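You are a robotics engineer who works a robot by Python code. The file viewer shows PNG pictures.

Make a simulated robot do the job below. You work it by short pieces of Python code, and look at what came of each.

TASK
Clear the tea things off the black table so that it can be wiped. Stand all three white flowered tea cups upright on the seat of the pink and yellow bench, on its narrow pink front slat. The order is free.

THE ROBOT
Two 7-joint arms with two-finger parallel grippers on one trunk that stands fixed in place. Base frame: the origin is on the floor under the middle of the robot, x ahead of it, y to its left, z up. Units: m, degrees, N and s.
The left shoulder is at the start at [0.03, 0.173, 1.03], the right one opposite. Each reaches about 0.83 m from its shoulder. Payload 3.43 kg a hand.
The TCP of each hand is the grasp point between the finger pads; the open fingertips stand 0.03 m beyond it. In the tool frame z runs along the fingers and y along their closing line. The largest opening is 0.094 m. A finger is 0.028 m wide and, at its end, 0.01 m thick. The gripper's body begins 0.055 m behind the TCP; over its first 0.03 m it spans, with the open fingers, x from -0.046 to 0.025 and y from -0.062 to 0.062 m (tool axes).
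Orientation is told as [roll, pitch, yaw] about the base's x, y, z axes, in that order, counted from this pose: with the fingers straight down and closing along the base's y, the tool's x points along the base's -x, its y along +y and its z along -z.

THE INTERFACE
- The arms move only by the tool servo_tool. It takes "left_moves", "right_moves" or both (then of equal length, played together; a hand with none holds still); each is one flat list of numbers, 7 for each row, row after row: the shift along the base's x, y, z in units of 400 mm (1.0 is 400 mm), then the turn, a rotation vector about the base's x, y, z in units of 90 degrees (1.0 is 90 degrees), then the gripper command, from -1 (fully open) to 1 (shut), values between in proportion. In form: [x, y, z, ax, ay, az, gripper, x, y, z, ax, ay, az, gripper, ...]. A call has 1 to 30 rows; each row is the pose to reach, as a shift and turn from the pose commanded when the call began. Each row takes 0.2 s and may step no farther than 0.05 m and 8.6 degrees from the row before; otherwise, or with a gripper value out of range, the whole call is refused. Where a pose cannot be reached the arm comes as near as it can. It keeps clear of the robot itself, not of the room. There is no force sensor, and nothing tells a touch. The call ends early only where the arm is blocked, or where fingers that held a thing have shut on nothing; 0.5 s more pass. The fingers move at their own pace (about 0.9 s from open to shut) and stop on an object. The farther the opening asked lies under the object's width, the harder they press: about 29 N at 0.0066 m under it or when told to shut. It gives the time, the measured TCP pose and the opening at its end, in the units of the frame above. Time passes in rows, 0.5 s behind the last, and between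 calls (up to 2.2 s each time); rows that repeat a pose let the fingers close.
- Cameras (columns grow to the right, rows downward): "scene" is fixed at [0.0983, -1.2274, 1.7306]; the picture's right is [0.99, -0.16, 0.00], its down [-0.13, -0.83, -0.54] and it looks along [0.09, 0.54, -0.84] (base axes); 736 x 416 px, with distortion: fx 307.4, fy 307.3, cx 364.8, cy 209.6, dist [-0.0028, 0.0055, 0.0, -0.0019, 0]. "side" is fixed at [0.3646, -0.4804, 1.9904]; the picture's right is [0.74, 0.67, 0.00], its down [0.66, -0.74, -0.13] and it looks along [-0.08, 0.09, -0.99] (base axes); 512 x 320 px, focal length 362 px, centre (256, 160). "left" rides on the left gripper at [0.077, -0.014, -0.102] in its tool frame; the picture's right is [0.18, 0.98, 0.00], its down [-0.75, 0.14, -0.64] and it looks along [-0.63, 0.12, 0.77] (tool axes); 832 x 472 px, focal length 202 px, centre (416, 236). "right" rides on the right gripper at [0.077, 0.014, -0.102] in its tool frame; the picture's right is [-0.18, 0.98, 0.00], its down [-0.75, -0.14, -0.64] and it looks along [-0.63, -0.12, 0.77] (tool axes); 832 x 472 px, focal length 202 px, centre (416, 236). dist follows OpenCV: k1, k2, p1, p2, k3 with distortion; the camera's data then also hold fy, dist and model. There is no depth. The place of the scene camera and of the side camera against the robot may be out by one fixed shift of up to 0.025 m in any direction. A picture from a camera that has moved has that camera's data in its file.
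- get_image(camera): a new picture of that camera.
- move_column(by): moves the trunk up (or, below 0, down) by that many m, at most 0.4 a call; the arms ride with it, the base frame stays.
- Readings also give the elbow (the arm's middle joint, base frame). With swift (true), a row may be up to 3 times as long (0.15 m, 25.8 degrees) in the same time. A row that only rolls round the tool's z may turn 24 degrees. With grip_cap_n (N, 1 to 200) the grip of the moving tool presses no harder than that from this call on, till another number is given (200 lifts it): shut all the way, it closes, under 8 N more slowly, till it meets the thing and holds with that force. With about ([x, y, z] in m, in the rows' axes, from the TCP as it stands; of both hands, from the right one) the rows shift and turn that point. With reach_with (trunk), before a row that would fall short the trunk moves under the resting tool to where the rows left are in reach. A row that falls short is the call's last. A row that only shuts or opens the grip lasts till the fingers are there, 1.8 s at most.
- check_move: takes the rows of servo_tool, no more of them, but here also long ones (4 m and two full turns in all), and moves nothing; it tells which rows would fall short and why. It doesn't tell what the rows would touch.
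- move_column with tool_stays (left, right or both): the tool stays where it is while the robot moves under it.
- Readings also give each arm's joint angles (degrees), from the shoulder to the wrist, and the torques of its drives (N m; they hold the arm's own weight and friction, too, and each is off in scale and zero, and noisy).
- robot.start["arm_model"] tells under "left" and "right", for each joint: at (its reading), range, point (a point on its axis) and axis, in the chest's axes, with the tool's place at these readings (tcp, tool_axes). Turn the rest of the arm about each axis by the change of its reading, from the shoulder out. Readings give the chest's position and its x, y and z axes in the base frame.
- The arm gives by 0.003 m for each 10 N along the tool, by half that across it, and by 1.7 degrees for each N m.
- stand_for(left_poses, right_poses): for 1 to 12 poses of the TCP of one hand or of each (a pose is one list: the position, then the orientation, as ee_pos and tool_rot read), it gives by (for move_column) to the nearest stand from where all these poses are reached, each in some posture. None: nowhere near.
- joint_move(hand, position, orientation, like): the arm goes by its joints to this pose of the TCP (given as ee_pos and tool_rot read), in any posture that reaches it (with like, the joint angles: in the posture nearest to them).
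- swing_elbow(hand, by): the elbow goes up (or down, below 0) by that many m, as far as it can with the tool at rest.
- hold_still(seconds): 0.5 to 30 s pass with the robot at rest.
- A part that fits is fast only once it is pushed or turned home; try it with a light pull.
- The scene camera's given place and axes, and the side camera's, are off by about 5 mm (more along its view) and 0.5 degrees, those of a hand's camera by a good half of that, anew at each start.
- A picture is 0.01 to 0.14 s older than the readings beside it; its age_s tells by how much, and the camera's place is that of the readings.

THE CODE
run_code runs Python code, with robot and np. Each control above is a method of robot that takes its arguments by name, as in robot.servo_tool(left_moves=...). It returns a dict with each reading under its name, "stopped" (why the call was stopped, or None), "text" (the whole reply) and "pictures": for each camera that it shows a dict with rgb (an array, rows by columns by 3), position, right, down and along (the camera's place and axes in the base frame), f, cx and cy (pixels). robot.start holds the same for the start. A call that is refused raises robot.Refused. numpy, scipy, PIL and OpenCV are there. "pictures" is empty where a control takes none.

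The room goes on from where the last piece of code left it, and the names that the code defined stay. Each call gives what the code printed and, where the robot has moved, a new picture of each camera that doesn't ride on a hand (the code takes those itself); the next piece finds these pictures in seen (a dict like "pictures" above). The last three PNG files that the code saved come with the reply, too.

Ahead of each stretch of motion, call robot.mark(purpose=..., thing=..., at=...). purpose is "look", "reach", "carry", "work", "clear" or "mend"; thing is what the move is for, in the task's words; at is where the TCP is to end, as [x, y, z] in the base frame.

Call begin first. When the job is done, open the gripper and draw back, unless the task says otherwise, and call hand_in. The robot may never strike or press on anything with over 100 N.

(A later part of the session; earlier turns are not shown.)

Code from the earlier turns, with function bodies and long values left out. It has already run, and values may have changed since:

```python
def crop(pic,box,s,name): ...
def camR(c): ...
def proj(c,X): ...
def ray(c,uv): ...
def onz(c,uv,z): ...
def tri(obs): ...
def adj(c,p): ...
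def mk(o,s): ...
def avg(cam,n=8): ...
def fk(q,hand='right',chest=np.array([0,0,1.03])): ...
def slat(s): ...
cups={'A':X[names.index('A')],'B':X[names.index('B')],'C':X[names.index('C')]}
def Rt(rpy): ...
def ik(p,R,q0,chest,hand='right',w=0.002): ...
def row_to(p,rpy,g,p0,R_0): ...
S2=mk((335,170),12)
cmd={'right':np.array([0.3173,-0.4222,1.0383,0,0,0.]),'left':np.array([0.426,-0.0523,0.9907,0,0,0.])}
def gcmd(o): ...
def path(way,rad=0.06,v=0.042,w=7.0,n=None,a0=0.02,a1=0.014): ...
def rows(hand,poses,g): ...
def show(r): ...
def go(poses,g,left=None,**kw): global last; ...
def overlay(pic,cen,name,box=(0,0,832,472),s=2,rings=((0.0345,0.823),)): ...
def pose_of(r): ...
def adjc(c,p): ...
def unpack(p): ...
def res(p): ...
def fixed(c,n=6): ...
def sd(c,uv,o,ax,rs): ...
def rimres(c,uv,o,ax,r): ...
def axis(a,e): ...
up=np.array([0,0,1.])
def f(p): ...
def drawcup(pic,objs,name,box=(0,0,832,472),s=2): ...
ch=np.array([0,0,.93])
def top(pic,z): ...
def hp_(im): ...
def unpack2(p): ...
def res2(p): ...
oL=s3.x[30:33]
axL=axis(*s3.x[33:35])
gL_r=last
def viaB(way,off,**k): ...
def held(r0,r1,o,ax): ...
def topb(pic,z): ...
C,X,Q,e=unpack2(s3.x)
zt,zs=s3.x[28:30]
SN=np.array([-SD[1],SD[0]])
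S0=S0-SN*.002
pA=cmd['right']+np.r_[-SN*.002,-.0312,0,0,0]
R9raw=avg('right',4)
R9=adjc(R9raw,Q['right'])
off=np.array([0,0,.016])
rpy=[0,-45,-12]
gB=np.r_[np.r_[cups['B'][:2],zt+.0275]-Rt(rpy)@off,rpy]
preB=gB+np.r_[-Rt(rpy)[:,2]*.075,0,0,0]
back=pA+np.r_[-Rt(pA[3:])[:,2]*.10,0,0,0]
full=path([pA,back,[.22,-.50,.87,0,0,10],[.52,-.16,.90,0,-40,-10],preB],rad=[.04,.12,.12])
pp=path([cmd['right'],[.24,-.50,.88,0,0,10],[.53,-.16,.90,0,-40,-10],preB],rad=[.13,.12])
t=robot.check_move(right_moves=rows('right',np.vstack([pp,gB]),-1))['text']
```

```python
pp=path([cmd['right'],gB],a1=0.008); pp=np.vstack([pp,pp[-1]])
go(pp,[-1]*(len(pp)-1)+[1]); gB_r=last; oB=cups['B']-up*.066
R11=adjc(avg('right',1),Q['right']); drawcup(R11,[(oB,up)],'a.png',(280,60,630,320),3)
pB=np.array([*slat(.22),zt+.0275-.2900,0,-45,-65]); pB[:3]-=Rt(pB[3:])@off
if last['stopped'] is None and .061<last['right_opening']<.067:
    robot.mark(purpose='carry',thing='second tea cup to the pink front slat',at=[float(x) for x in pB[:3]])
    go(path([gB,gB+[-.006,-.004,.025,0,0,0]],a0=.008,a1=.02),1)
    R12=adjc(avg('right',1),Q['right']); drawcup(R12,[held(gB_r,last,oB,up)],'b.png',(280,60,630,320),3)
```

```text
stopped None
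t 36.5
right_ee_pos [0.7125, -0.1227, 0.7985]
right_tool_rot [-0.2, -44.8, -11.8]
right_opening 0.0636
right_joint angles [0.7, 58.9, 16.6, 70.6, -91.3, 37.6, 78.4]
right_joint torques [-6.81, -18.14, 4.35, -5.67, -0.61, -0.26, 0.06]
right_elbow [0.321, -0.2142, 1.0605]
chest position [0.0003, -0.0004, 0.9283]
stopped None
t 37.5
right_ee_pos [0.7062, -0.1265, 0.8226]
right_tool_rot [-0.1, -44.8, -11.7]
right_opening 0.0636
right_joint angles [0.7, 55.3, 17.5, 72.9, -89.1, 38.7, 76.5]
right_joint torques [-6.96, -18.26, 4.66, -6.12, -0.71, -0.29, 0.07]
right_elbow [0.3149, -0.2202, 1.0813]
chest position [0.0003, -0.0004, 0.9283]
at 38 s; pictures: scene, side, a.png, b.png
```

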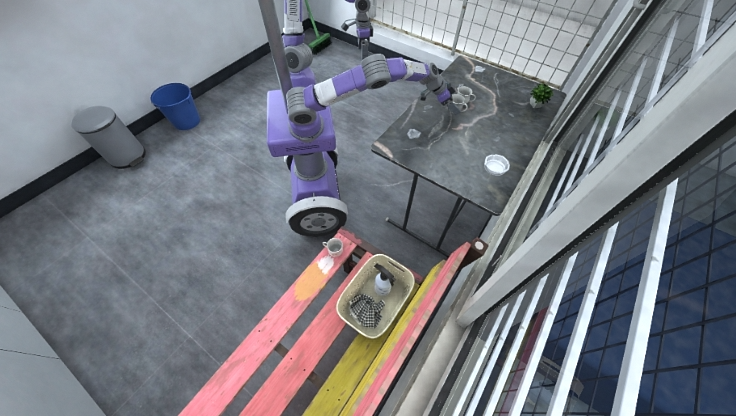

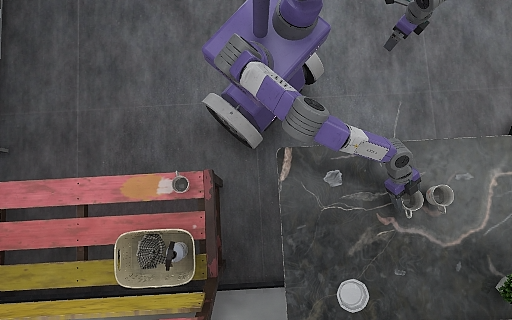

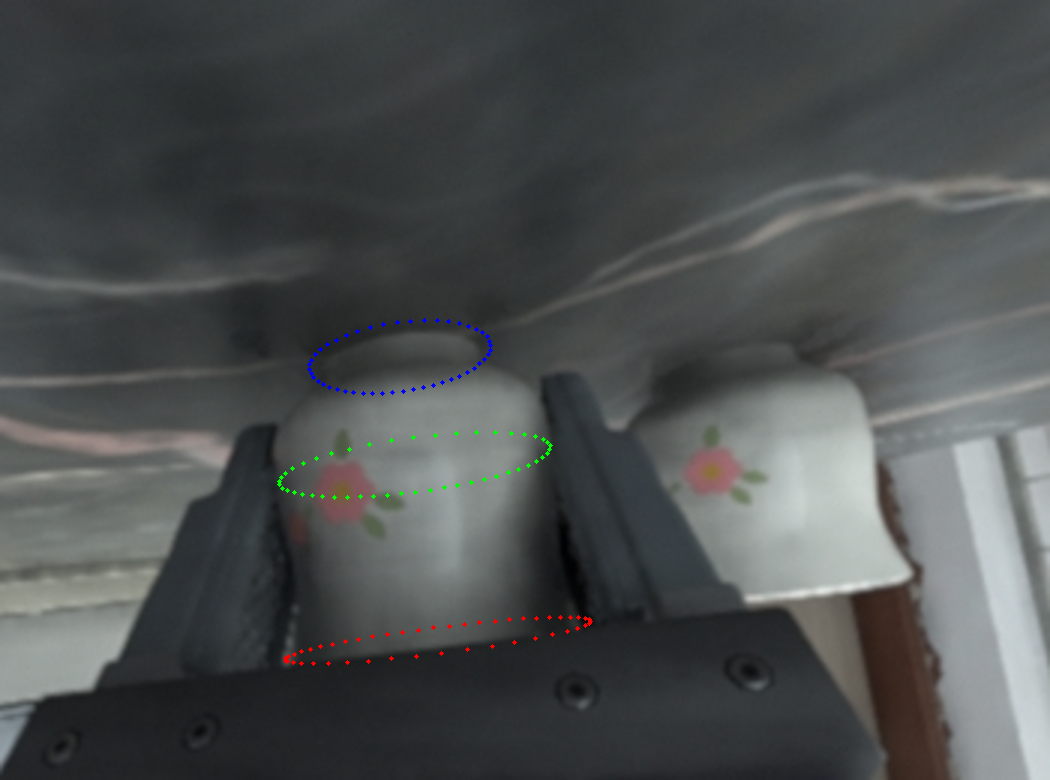

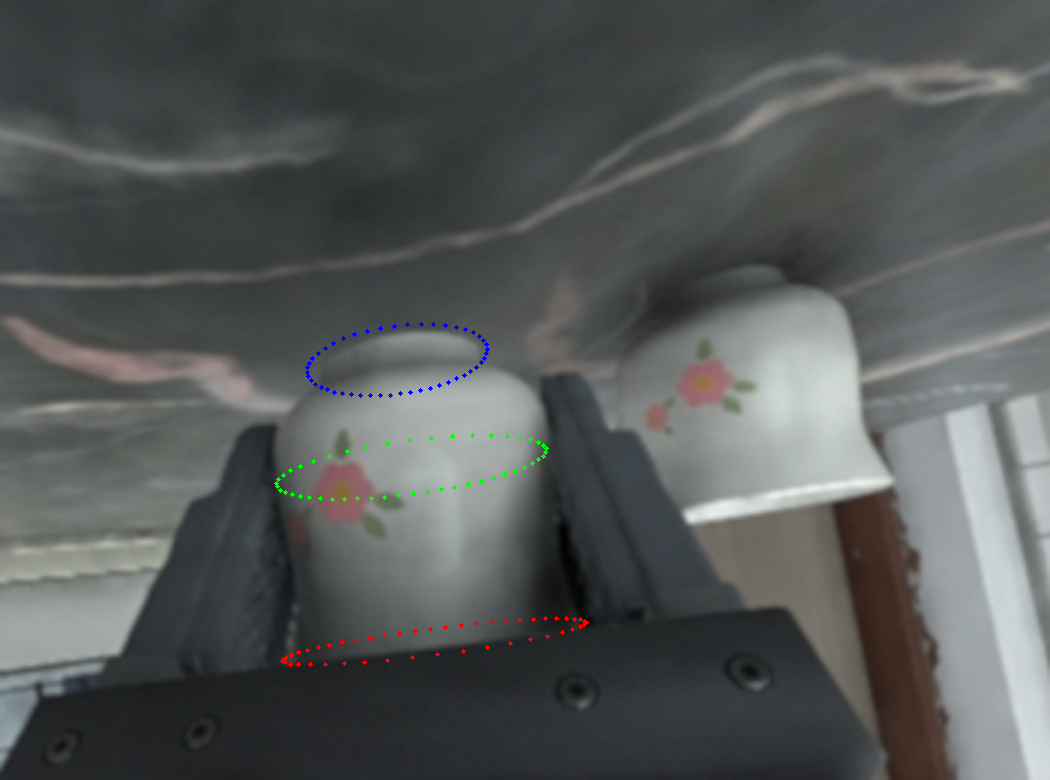

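```python
pB=np.array([*slat(.228),zt+.0275-.2897,0,-45,-56]); pB[:3]-=Rt(pB[3:])@off
pp=path([cmd['right'],[.66,-.20,.85,0,-45,-17],[.27,-.57,.84,0,-45,-48],pB+[0,0,.16,0,0,0],pB+[0,0,.03,0,0,0]],rad=[.05,.12,.09],v=.042,a0=.012,a1=.01)
t=robot.check_move(right_moves=rows('right',np.vstack([pp[-29:],pB]),1))['text']; print(len(pp),t)
if t.startswith('every') and len(pp)<=30:
    robot.mark(purpose='carry',thing='second tea cup to the pink front slat',at=[float(x) for x in pB[:3]])
    go(pp,1)
    R13=adjc(avg('right',2),Q['right']); o_,a_=held(gB_r,last,oB,up); print(o_,a_,(o_[:2]-S0)@SN); drawcup(R13,[(o_,a_)],'a.png',(280,60,630,320),3); crop(R13,(0,0,832,472),2,'b.png')
```

```text
30 every row is in reach
stopped None
t 45.8
right_ee_pos [-0.0245, -0.6977, 0.5383]
right_tool_rot [-0.3, -44.9, -56.0]
right_opening 0.0636
right_joint angles [77.1, 69.3, -44.8, 89.5, -46.1, -67.3, 41.2]
right_joint torques [-0.23, -17.34, -4.33, -1.87, 0.53, -0.81, 0.04]
right_elbow [0.0746, -0.4928, 0.9098]
chest position [-0.0003, -0.0007, 0.9301]
[-0.018  -0.7056  0.4988] [0.0001 0.0021 1.    ] 0.00021701568966514287
at 46 s; pictures: scene, side, a.png, b.png
```

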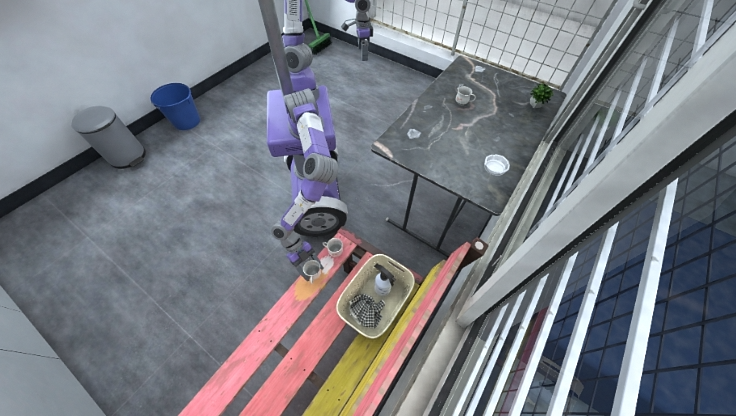

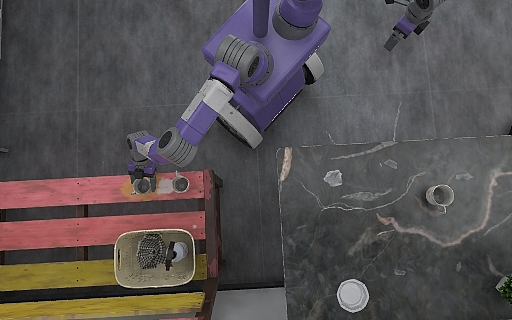

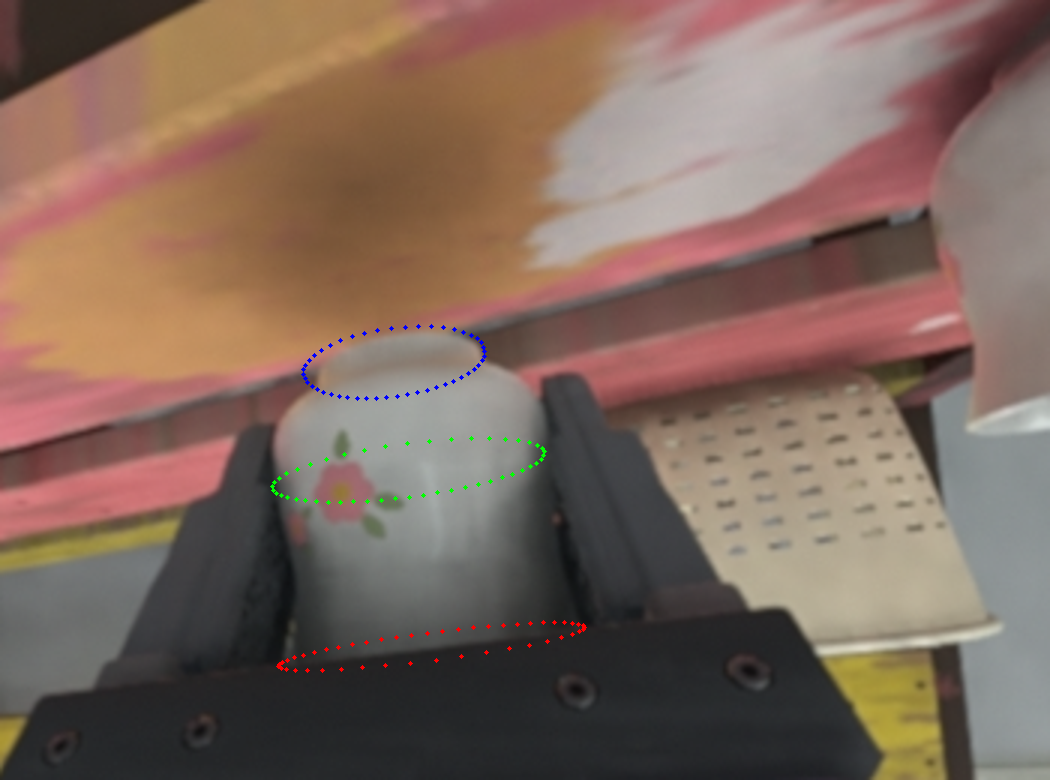

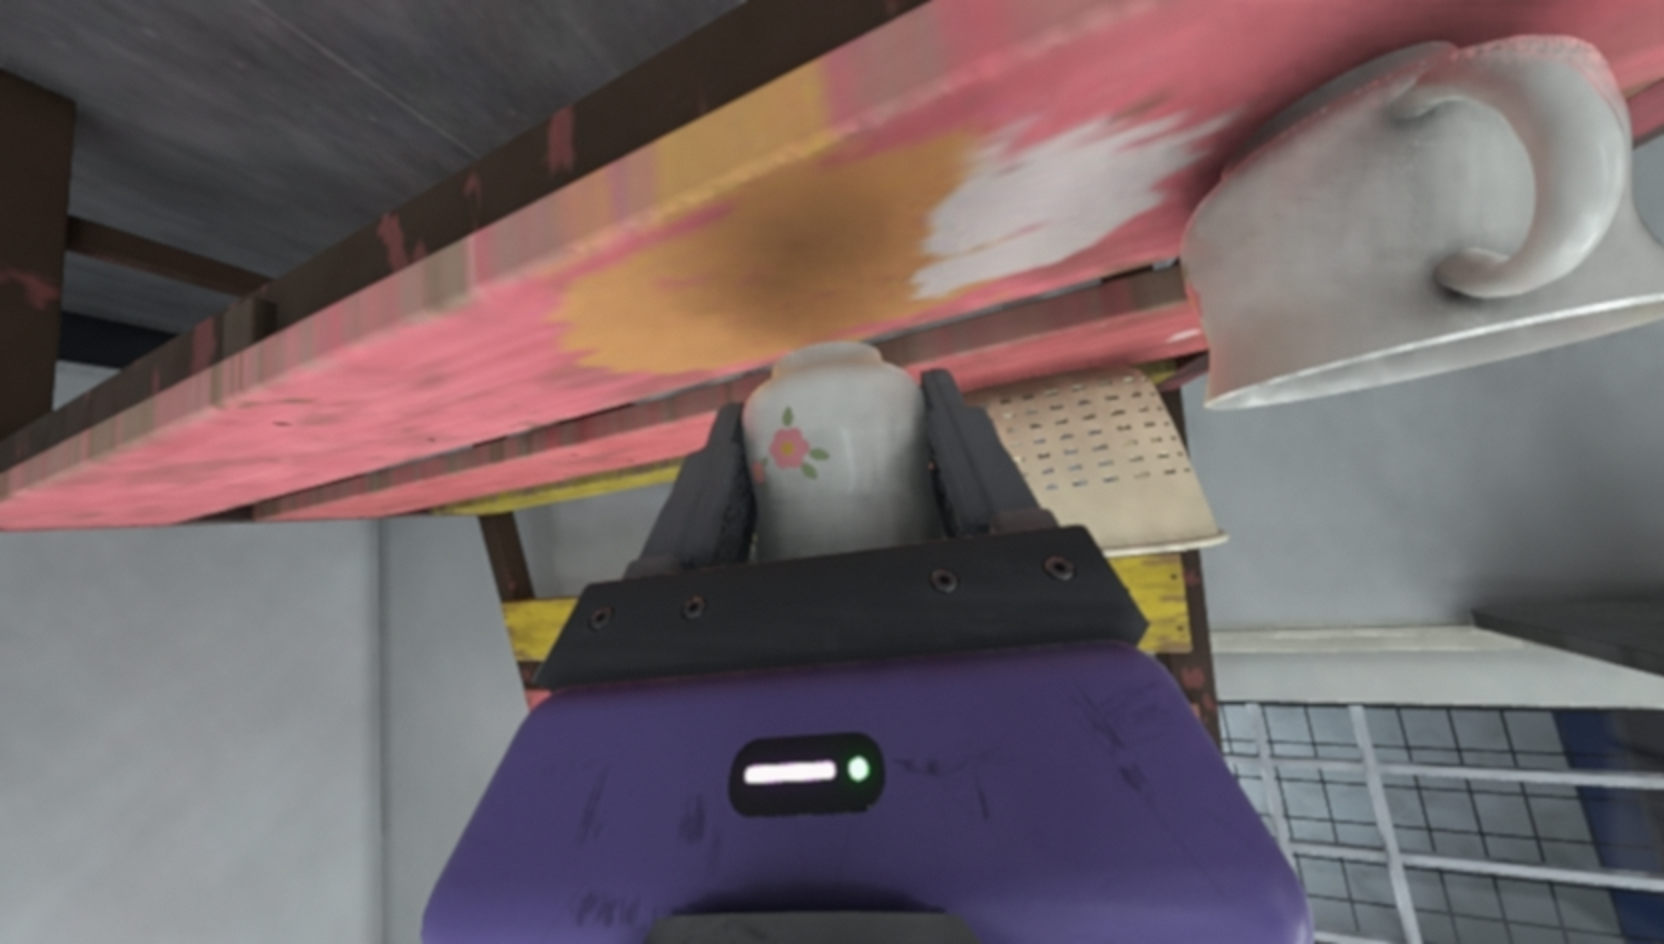

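```python
robot.mark(purpose='carry',thing='second tea cup to the pink front slat',at=[float(x) for x in pB[:3]])
go(path([cmd['right'],pB],a0=.012,a1=.004),1)
R14=adjc(avg('right',1),Q['right']); o_,a_=held(gB_r,last,oB,up); print(o_,a_); crop(R14,(280,60,630,320),3,'a.png')
```

```text
stopped None
t 47.1
right_ee_pos [-0.0246, -0.6966, 0.5091]
right_tool_rot [-0.2, -45.0, -56.0]
right_opening 0.0636
right_joint angles [79.0, 73.7, -43.0, 84.4, -44.2, -66.0, 40.8]
right_joint torques [0.94, -15.96, -3.85, -1.7, 0.18, -0.42, 0.06]
right_elbow [0.0678, -0.4941, 0.8826]
chest position [-0.0003, -0.0006, 0.9301]
[-0.018  -0.7045  0.4696] [-0.002   0.0029  1.    ]
at 47 s; pictures: scene, side, a.png
```

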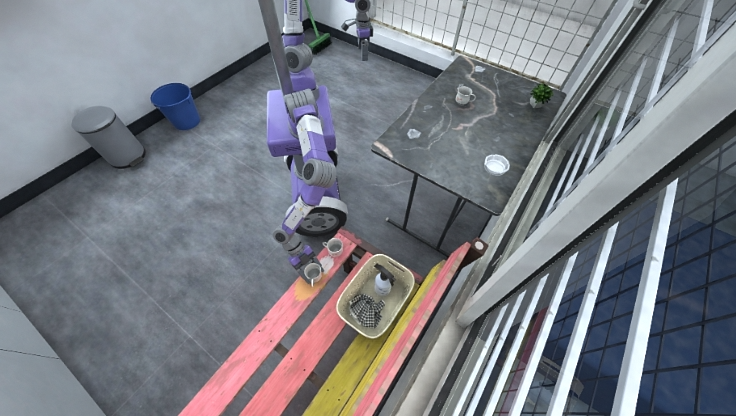

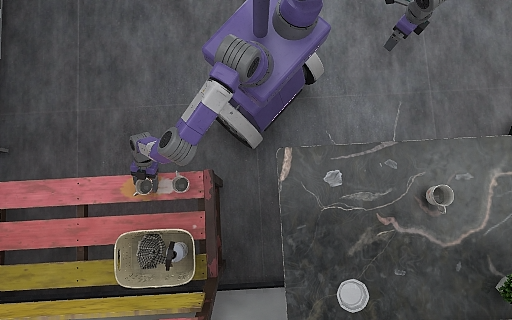

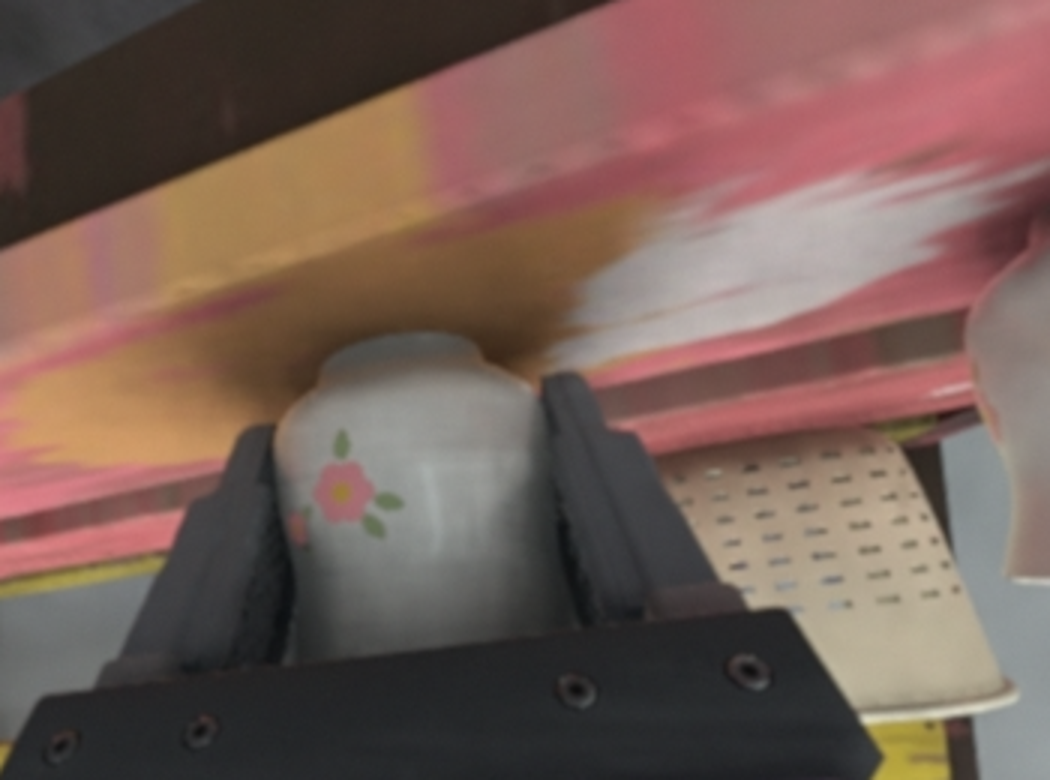

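```python
fw=Rt(pB[3:])[:2,2]; fw/=np.linalg.norm(fw)
back=pB+np.r_[-fw*.025,.085,0,0,0]
robot.mark(purpose='clear',thing='second tea cup',at=[float(x) for x in back[:3]])
go(np.vstack([pB,path([pB,back],a0=.015,a1=.03)]),-1)
crop(avg('right',1),(0,0,832,472),1,'b.png')
rpy=[0,-48,3]
gC=np.r_[np.r_[cups['C'][:2],zt+.0275]-Rt(rpy)@off,rpy]; preC=gC+np.r_[-Rt(rpy)[:,2]*.075,0,0,0]
pp=path([cmd['right'],[.27,-.56,.87,0,-46,-42],[.63,-.15,.88,0,-48,-5],preC],rad=[.14,.10],v=.046)
t=robot.check_move(right_moves=rows('right',np.vstack([pp[-29:],gC]),-1))['text']; print(len(pp),t)
if last['stopped'] is None and t.startswith('every') and len(pp)<=30:
    robot.mark(purpose='reach',thing='third white flowered tea cup',at=[float(x) for x in gC[:3]])
    go(pp,-1); oC=cups['C']-up*.066
    R15=adjc(avg('right',2),Q['right']); drawcup(R15,[(oC,up)],'a.png',(280,60,630,320),4)
```

```text
stopped None
t 49.4
right_ee_pos [-0.0381, -0.6761, 0.594]
right_tool_rot [-0.1, -45.0, -56.1]
right_opening 0.0935
right_joint angles [75.3, 61.5, -48.8, 100.3, -50.5, -72.3, 39.9]
right_joint torques [0.49, -15.69, -4.43, -2.29, 0.39, -0.81, 0.1]
right_elbow [0.0823, -0.4925, 0.9557]
chest position [-0.0004, -0.0007, 0.9299]
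27 every row is in reach
stopped None
t 55.2
right_ee_pos [0.7198, -0.0471, 0.8467]
right_tool_rot [-0.4, -48.0, 3.4]
right_opening 0.0935
right_joint angles [-8.8, 56.6, 9.0, 68.4, 102.6, -27.3, -117.8]
right_joint torques [-7.06, -18.49, 3.4, -5.98, -0.54, 0.39, 0.1]
right_elbow [0.315, -0.1774, 1.0894]
chest position [-0.0003, -0.0006, 0.9301]
at 55 s; pictures: scene, side, b.png, a.png
```

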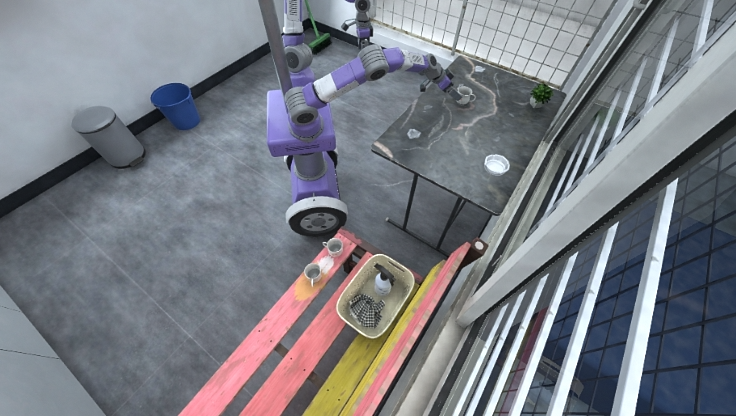

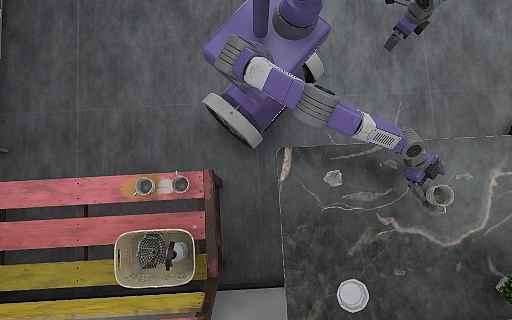

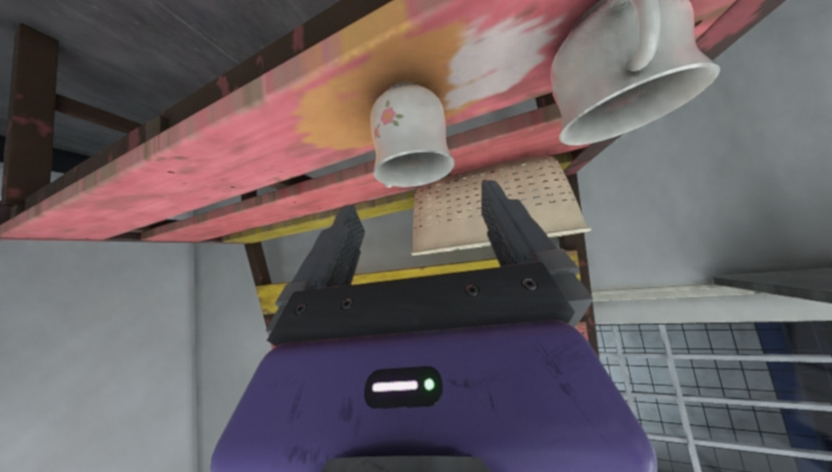

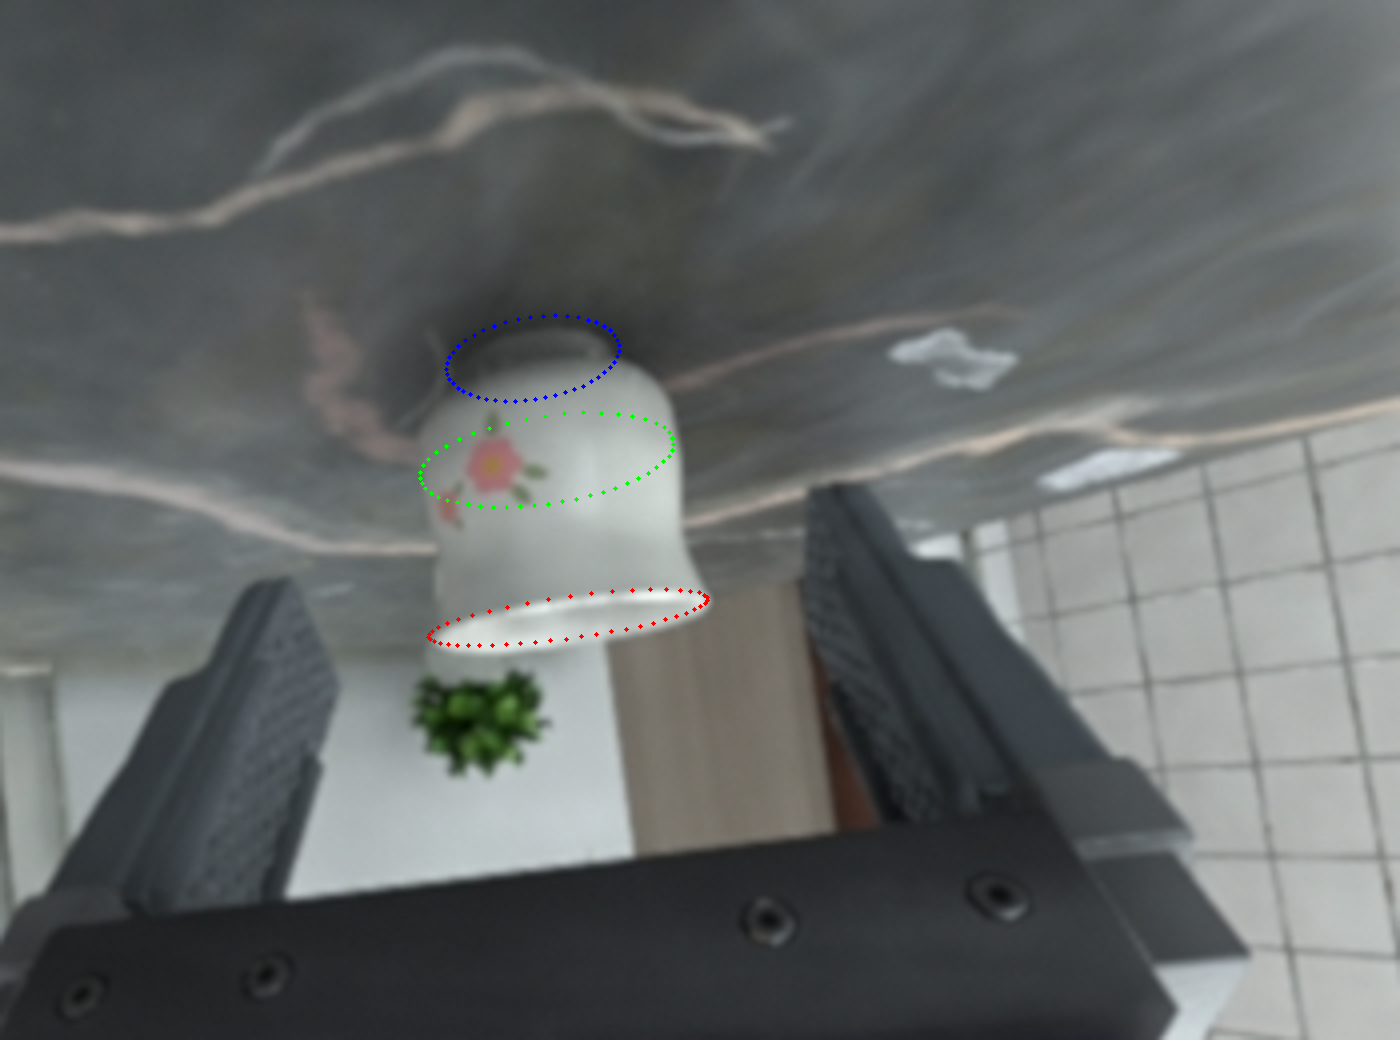

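```python
gC[2]+=.0005
pC=np.array([*slat(.368),zt+.028-.2897,0,-48,-68]); pC[:3]-=Rt(pC[3:])@off
upC=gC+[-.008,-.005,.025,0,0,0]
wayC=[upC,[.72,-.12,.85,0,-48,-3],[.25,-.60,.84,0,-48,-52],pC+[0,0,.17,0,0,0],pC+[0,0,.03,0,0,0]]
pp=path([cmd['right'],gC],a1=0.008); pp=np.vstack([pp,pp[-1]])
t=robot.check_move(right_moves=rows('right',np.vstack([pp,*wayC,pC]),-1))['text']; print(t)
print(ik(gC[:3],Rt(gC[3:]),np.array(last['right_joint angles']),ch))
if t.startswith('every'):
    go(pp,[-1]*(len(pp)-1)+[1]); gC_r=last
    R16=adjc(avg('right',1),Q['right']); drawcup(R16,[(oC,up)],'a.png',(280,60,630,320),3)
    if last['stopped'] is None and .061<last['right_opening']<.067:
        robot.mark(purpose='carry',thing='third tea cup to the pink front slat',at=[float(x) for x in pC[:3]])
        go(path([gC,upC],a0=.008,a1=.02),1)
        R17=adjc(avg('right',1),Q['right']); drawcup(R17,[held(gC_r,last,oC,up)],'b.png',(280,60,630,320),3)
```

```text
every row is in reach
(array([  -5.1865,   74.6787,   17.4458,   41.008 ,  110.0511,  -31.4511, -137.5052]), np.float64(1.8350706114209108e-05))
stopped None
t 57.9
right_ee_pos [0.7758, -0.0438, 0.7964]
right_tool_rot [-0.3, -48.0, 3.4]
right_opening 0.0625
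right_joint angles [-5.2, 74.9, 17.5, 40.8, 109.6, -31.6, -137.4]
right_joint torques [-7.36, -20.02, 3.43, -5.98, -0.42, 0.59, 0.07]
right_elbow [0.3485, -0.1555, 0.9913]
chest position [-0.0003, -0.0007, 0.93]
stopped None
t 59.1
right_ee_pos [0.7677, -0.0502, 0.8229]
right_tool_rot [-0.4, -48.0, 3.4]
right_opening 0.0625
right_joint angles [-5.0, 69.9, 17.6, 46.4, 109.0, -32.3, -135.7]
right_joint torques [-7.21, -20.23, 4.11, -6.59, -0.42, 0.61, 0.02]
right_elbow [0.3421, -0.1678, 1.0194]
chest position [-0.0002, -0.0007, 0.93]
at 59 s; pictures: scene, side, a.png, b.png
```

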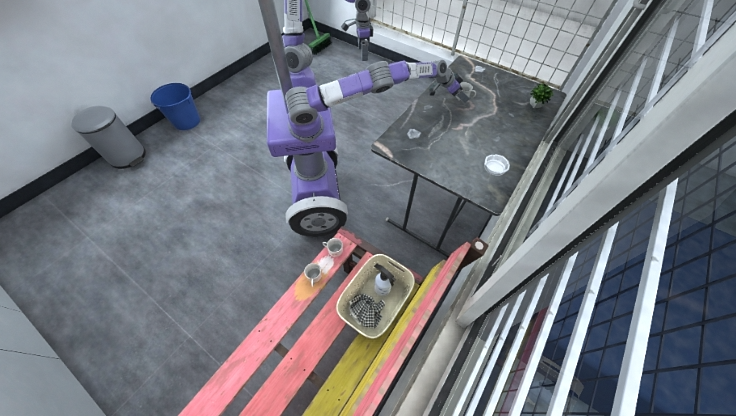

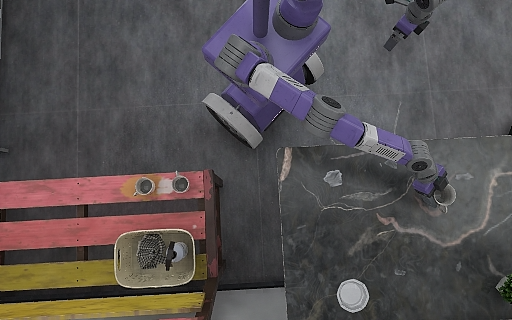

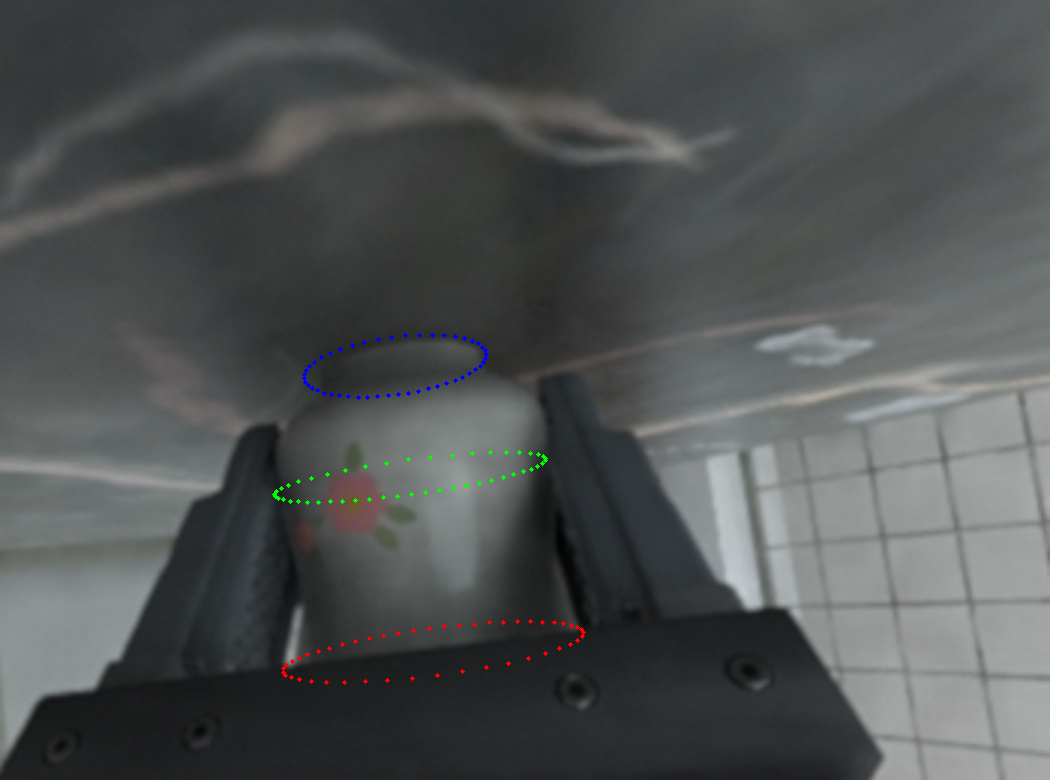

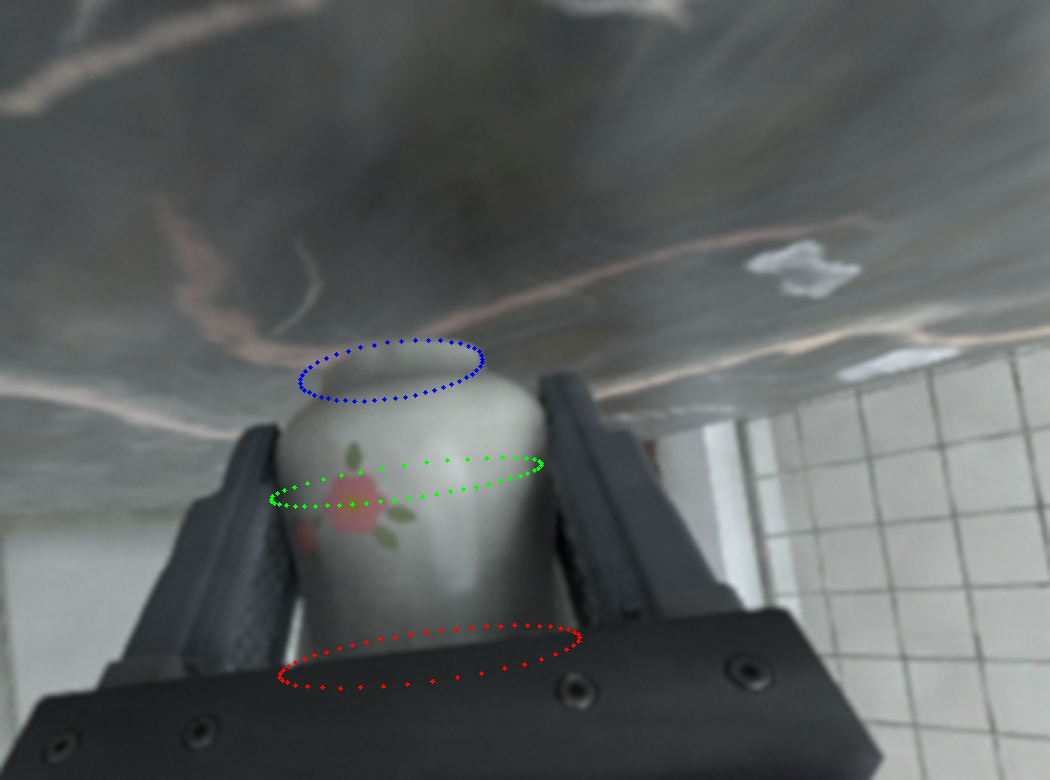

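```python
pp=path([upC,[.72,-.12,.85,0,-48,-3],[.27,-.56,.835,0,-48,-50],pC+[0,0,.17,0,0,0],pC+[0,0,.075,0,0,0]],rad=[.05,.14,.07],v=.047,a0=.014,a1=.012)
t=robot.check_move(right_moves=rows('right',np.vstack([pp[-29:],pC]),1))['text']; print(len(pp),t); print(pp[-10:,:3])
if t.startswith('every') and len(pp)<=30:
    go(pp,1)
    R18=adjc(avg('right',2),Q['right']); o_,a_=held(gC_r,last,oC,up); print(o_,a_,(o_[:2]-S0)@SN); drawcup(R18,[(o_,a_)],'a.png',(280,60,630,320),3); drawcup(R18,[(np.r_[o_[:2],.4695],up)],'b.png')
```

```text
31 every row is in reach
[[ 0.0824 -0.672   0.7598]
 [ 0.0448 -0.6945  0.7447]
 [ 0.0071 -0.7169  0.7296]
 [-0.0305 -0.7394  0.7145]
 [-0.0682 -0.7619  0.6994]
 [-0.1018 -0.7819  0.6752]
 [-0.1188 -0.7921  0.6389]
 [-0.1216 -0.7938  0.6088]
 [-0.1216 -0.7938  0.5901]
 [-0.1216 -0.7938  0.583 ]]
at 59 s; pictures: scene, side
```

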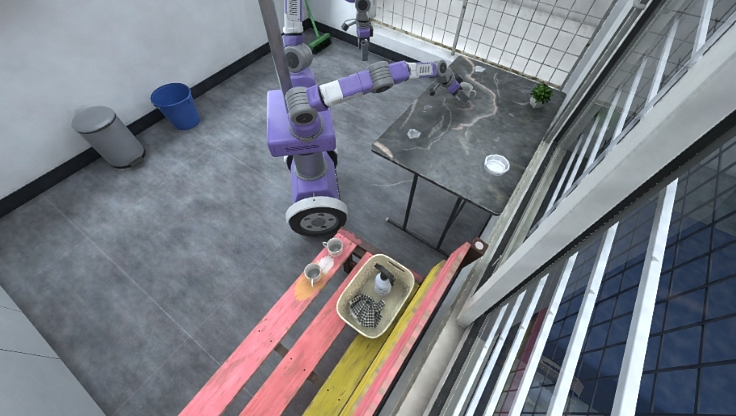

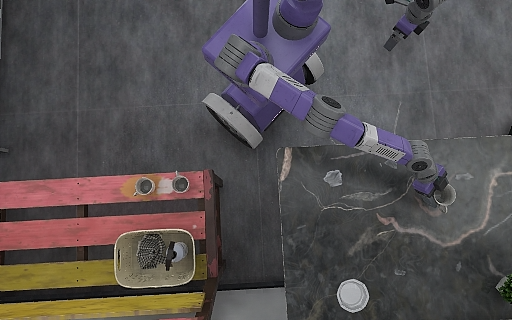

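```python
robot.mark(purpose='carry',thing='third tea cup to the pink front slat',at=[float(x) for x in pC[:3]])
go(pp[:30],1)
R18=adjc(avg('right',2),Q['right']); o_,a_=held(gC_r,last,oC,up); print(o_,a_,(o_[:2]-S0)@SN); drawcup(R18,[(o_,a_)],'a.png',(280,60,630,320),3); drawcup(R18,[(np.r_[o_[:2],.4695],up)],'b.png')
```

```text
stopped None
t 65.7
right_ee_pos [-0.1212, -0.7938, 0.5902]
right_tool_rot [-0.3, -47.9, -67.6]
right_opening 0.0625
right_joint angles [99.1, 64.4, -25.4, 64.5, -65.0, -48.5, 56.9]
right_joint torques [1.41, -20.44, -2.32, -4.69, 0.58, -0.6, 0.06]
right_elbow [-0.0298, -0.4945, 0.9323]
chest position [-0.0011, -0.0003, 0.9311]
[-0.1175 -0.8049  0.5528] [ 0.0007 -0.0016  1.    ] -0.00017951552848755926
at 66 s; pictures: scene, side, a.png, b.png
```

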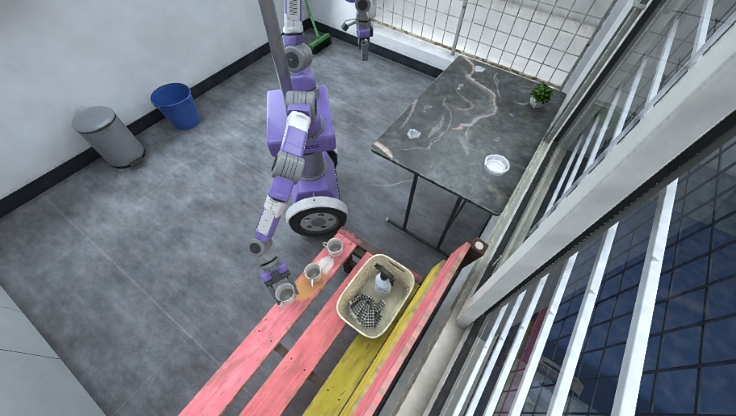

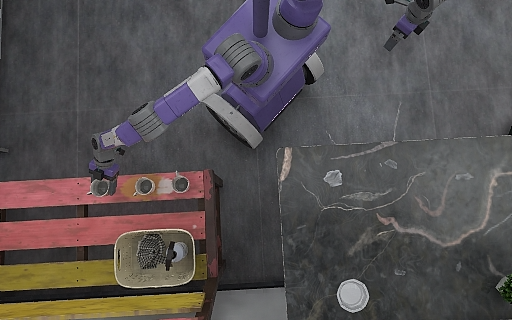

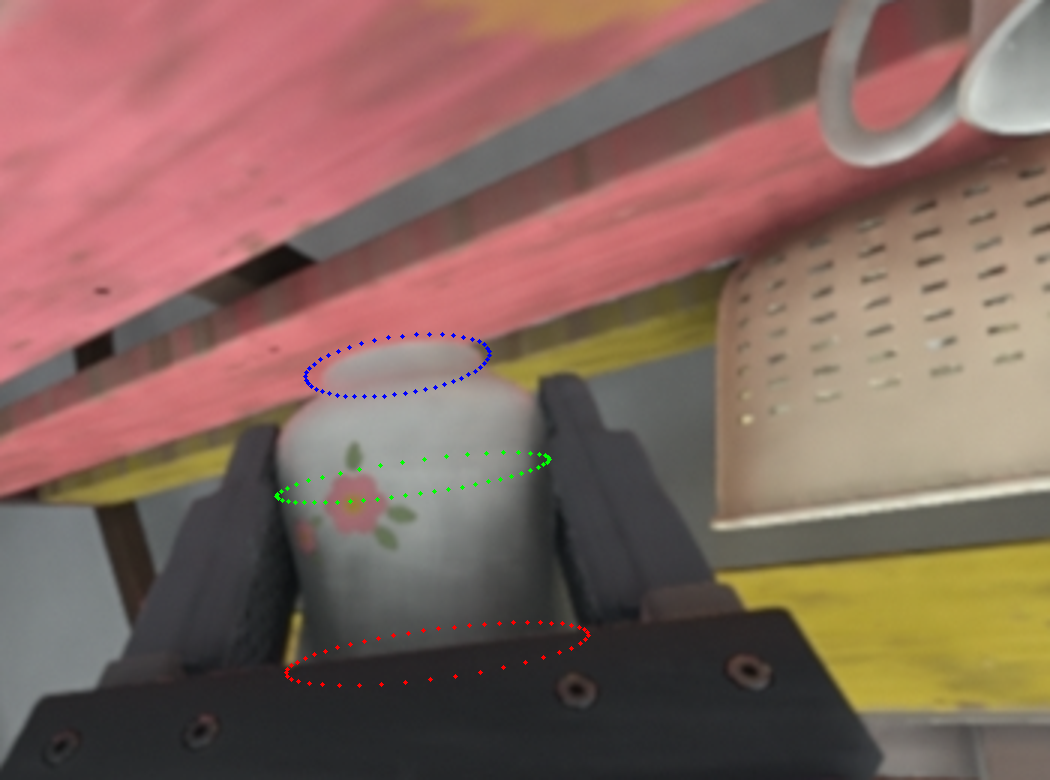

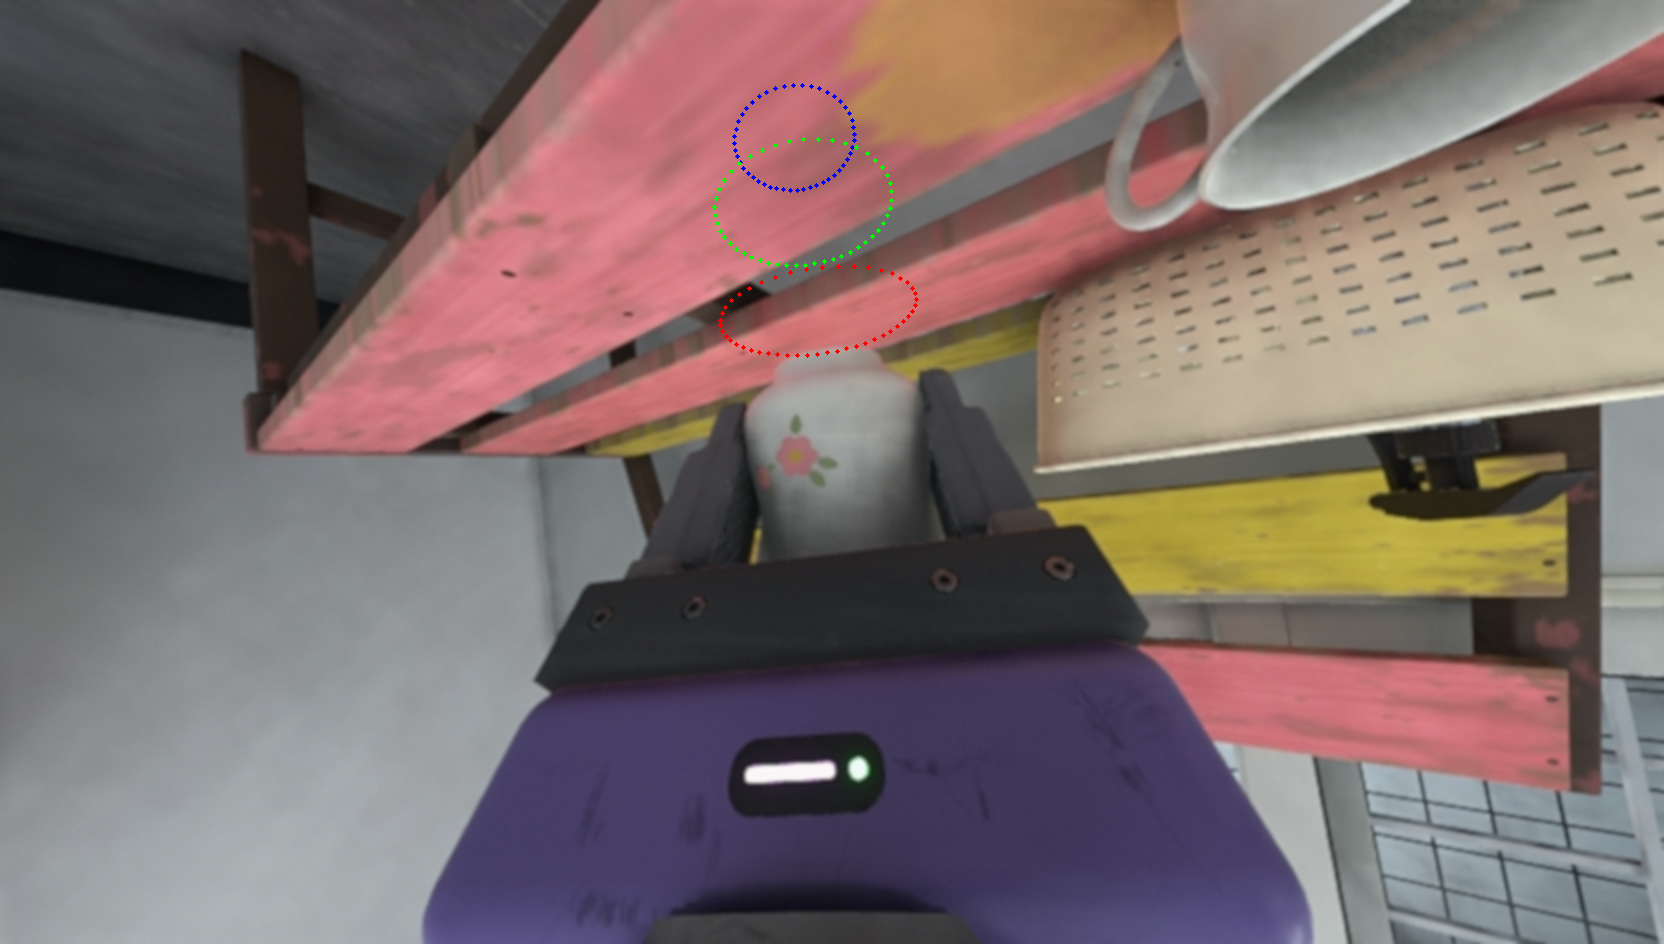

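```python
pC[2]-=.0005
robot.mark(purpose='carry',thing='third tea cup to the pink front slat',at=[float(x) for x in pC[:3]])
go(path([cmd['right'],pC],a0=.014,a1=.005),1)
R19=adjc(avg('right',1),Q['right']); print(held(gC_r,last,oC,up)); crop(R19,(280,60,630,320),3,'a.png')
```

```text
stopped None
t 67.3
right_ee_pos [-0.1227, -0.7939, 0.5076]
right_tool_rot [-0.2, -47.9, -67.6]
right_opening 0.0625
right_joint angles [101.8, 79.2, -23.9, 47.5, -63.3, -44.9, 58.4]
right_joint torques [2.02, -20.03, -1.71, -5.1, 0.52, -0.68, 0.08]
right_elbow [-0.0498, -0.4778, 0.8489]
chest position [-0.0011, -0.0004, 0.9311]
(array([-0.1189, -0.805 ,  0.4702]), array([-0.0004, -0.0021,  1.    ]))
at 67 s; pictures: scene, side, a.png
```

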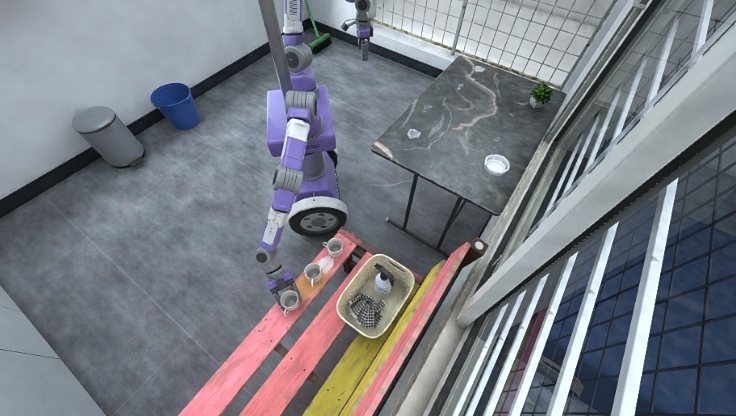

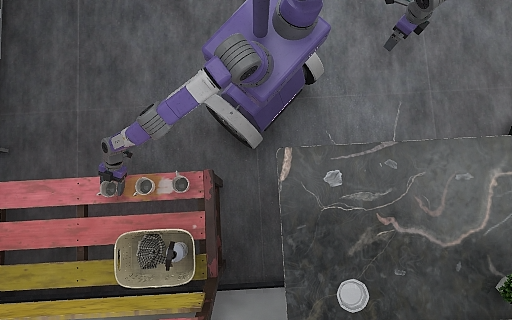

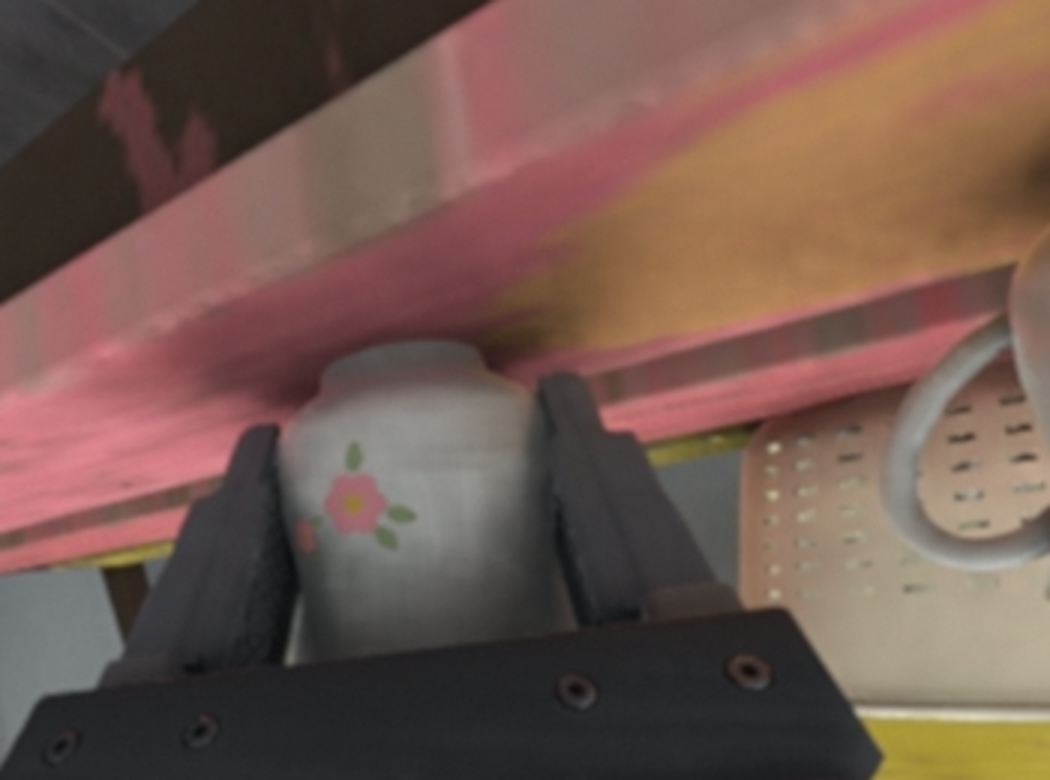

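```python
pC2=pC+[0,0,-.001,0,0,0]
fw=Rt(pC[3:])[:2,2]; fw/=np.linalg.norm(fw)
back=pC2+np.r_[-fw*.11,.17,0,0,0]
robot.mark(purpose='clear',thing='third tea cup',at=[float(x) for x in back[:3]])
pp=np.vstack([pC2,pC2,path([pC2,back],a0=.012,a1=.02)])
go(pp,[1]+[-1]*(len(pp)-1))
Rf=adjc(avg('right',3),Q['right']); crop(Rf,(0,0,832,472),2,'a.png')
Sf=fixed('side');Cf=fixed('scene')
objs=[(np.r_[slat(s_),.4695],up) for s_ in (.085,.228,.368)]
drawcup(Sf,objs,'b.png',(80,150,230,300),7); crop(Cf,(250,210,430,350),6,'c.png')
```

```text
stopped None
t 70.3
right_ee_pos [-0.1622, -0.6906, 0.6766]
right_tool_rot [-0.3, -47.9, -67.6]
right_opening 0.0936
right_joint angles [101.9, 45.4, -29.1, 96.3, -66.6, -61.4, 42.7]
right_joint torques [2.37, -16.59, -2.93, -4.23, 0.35, -0.88, 0.11]
right_elbow [-0.0385, -0.4702, 1.0428]
chest position [-0.0011, -0.0002, 0.931]
at 70 s; pictures: scene, side, a.png, b.png, c.png
```

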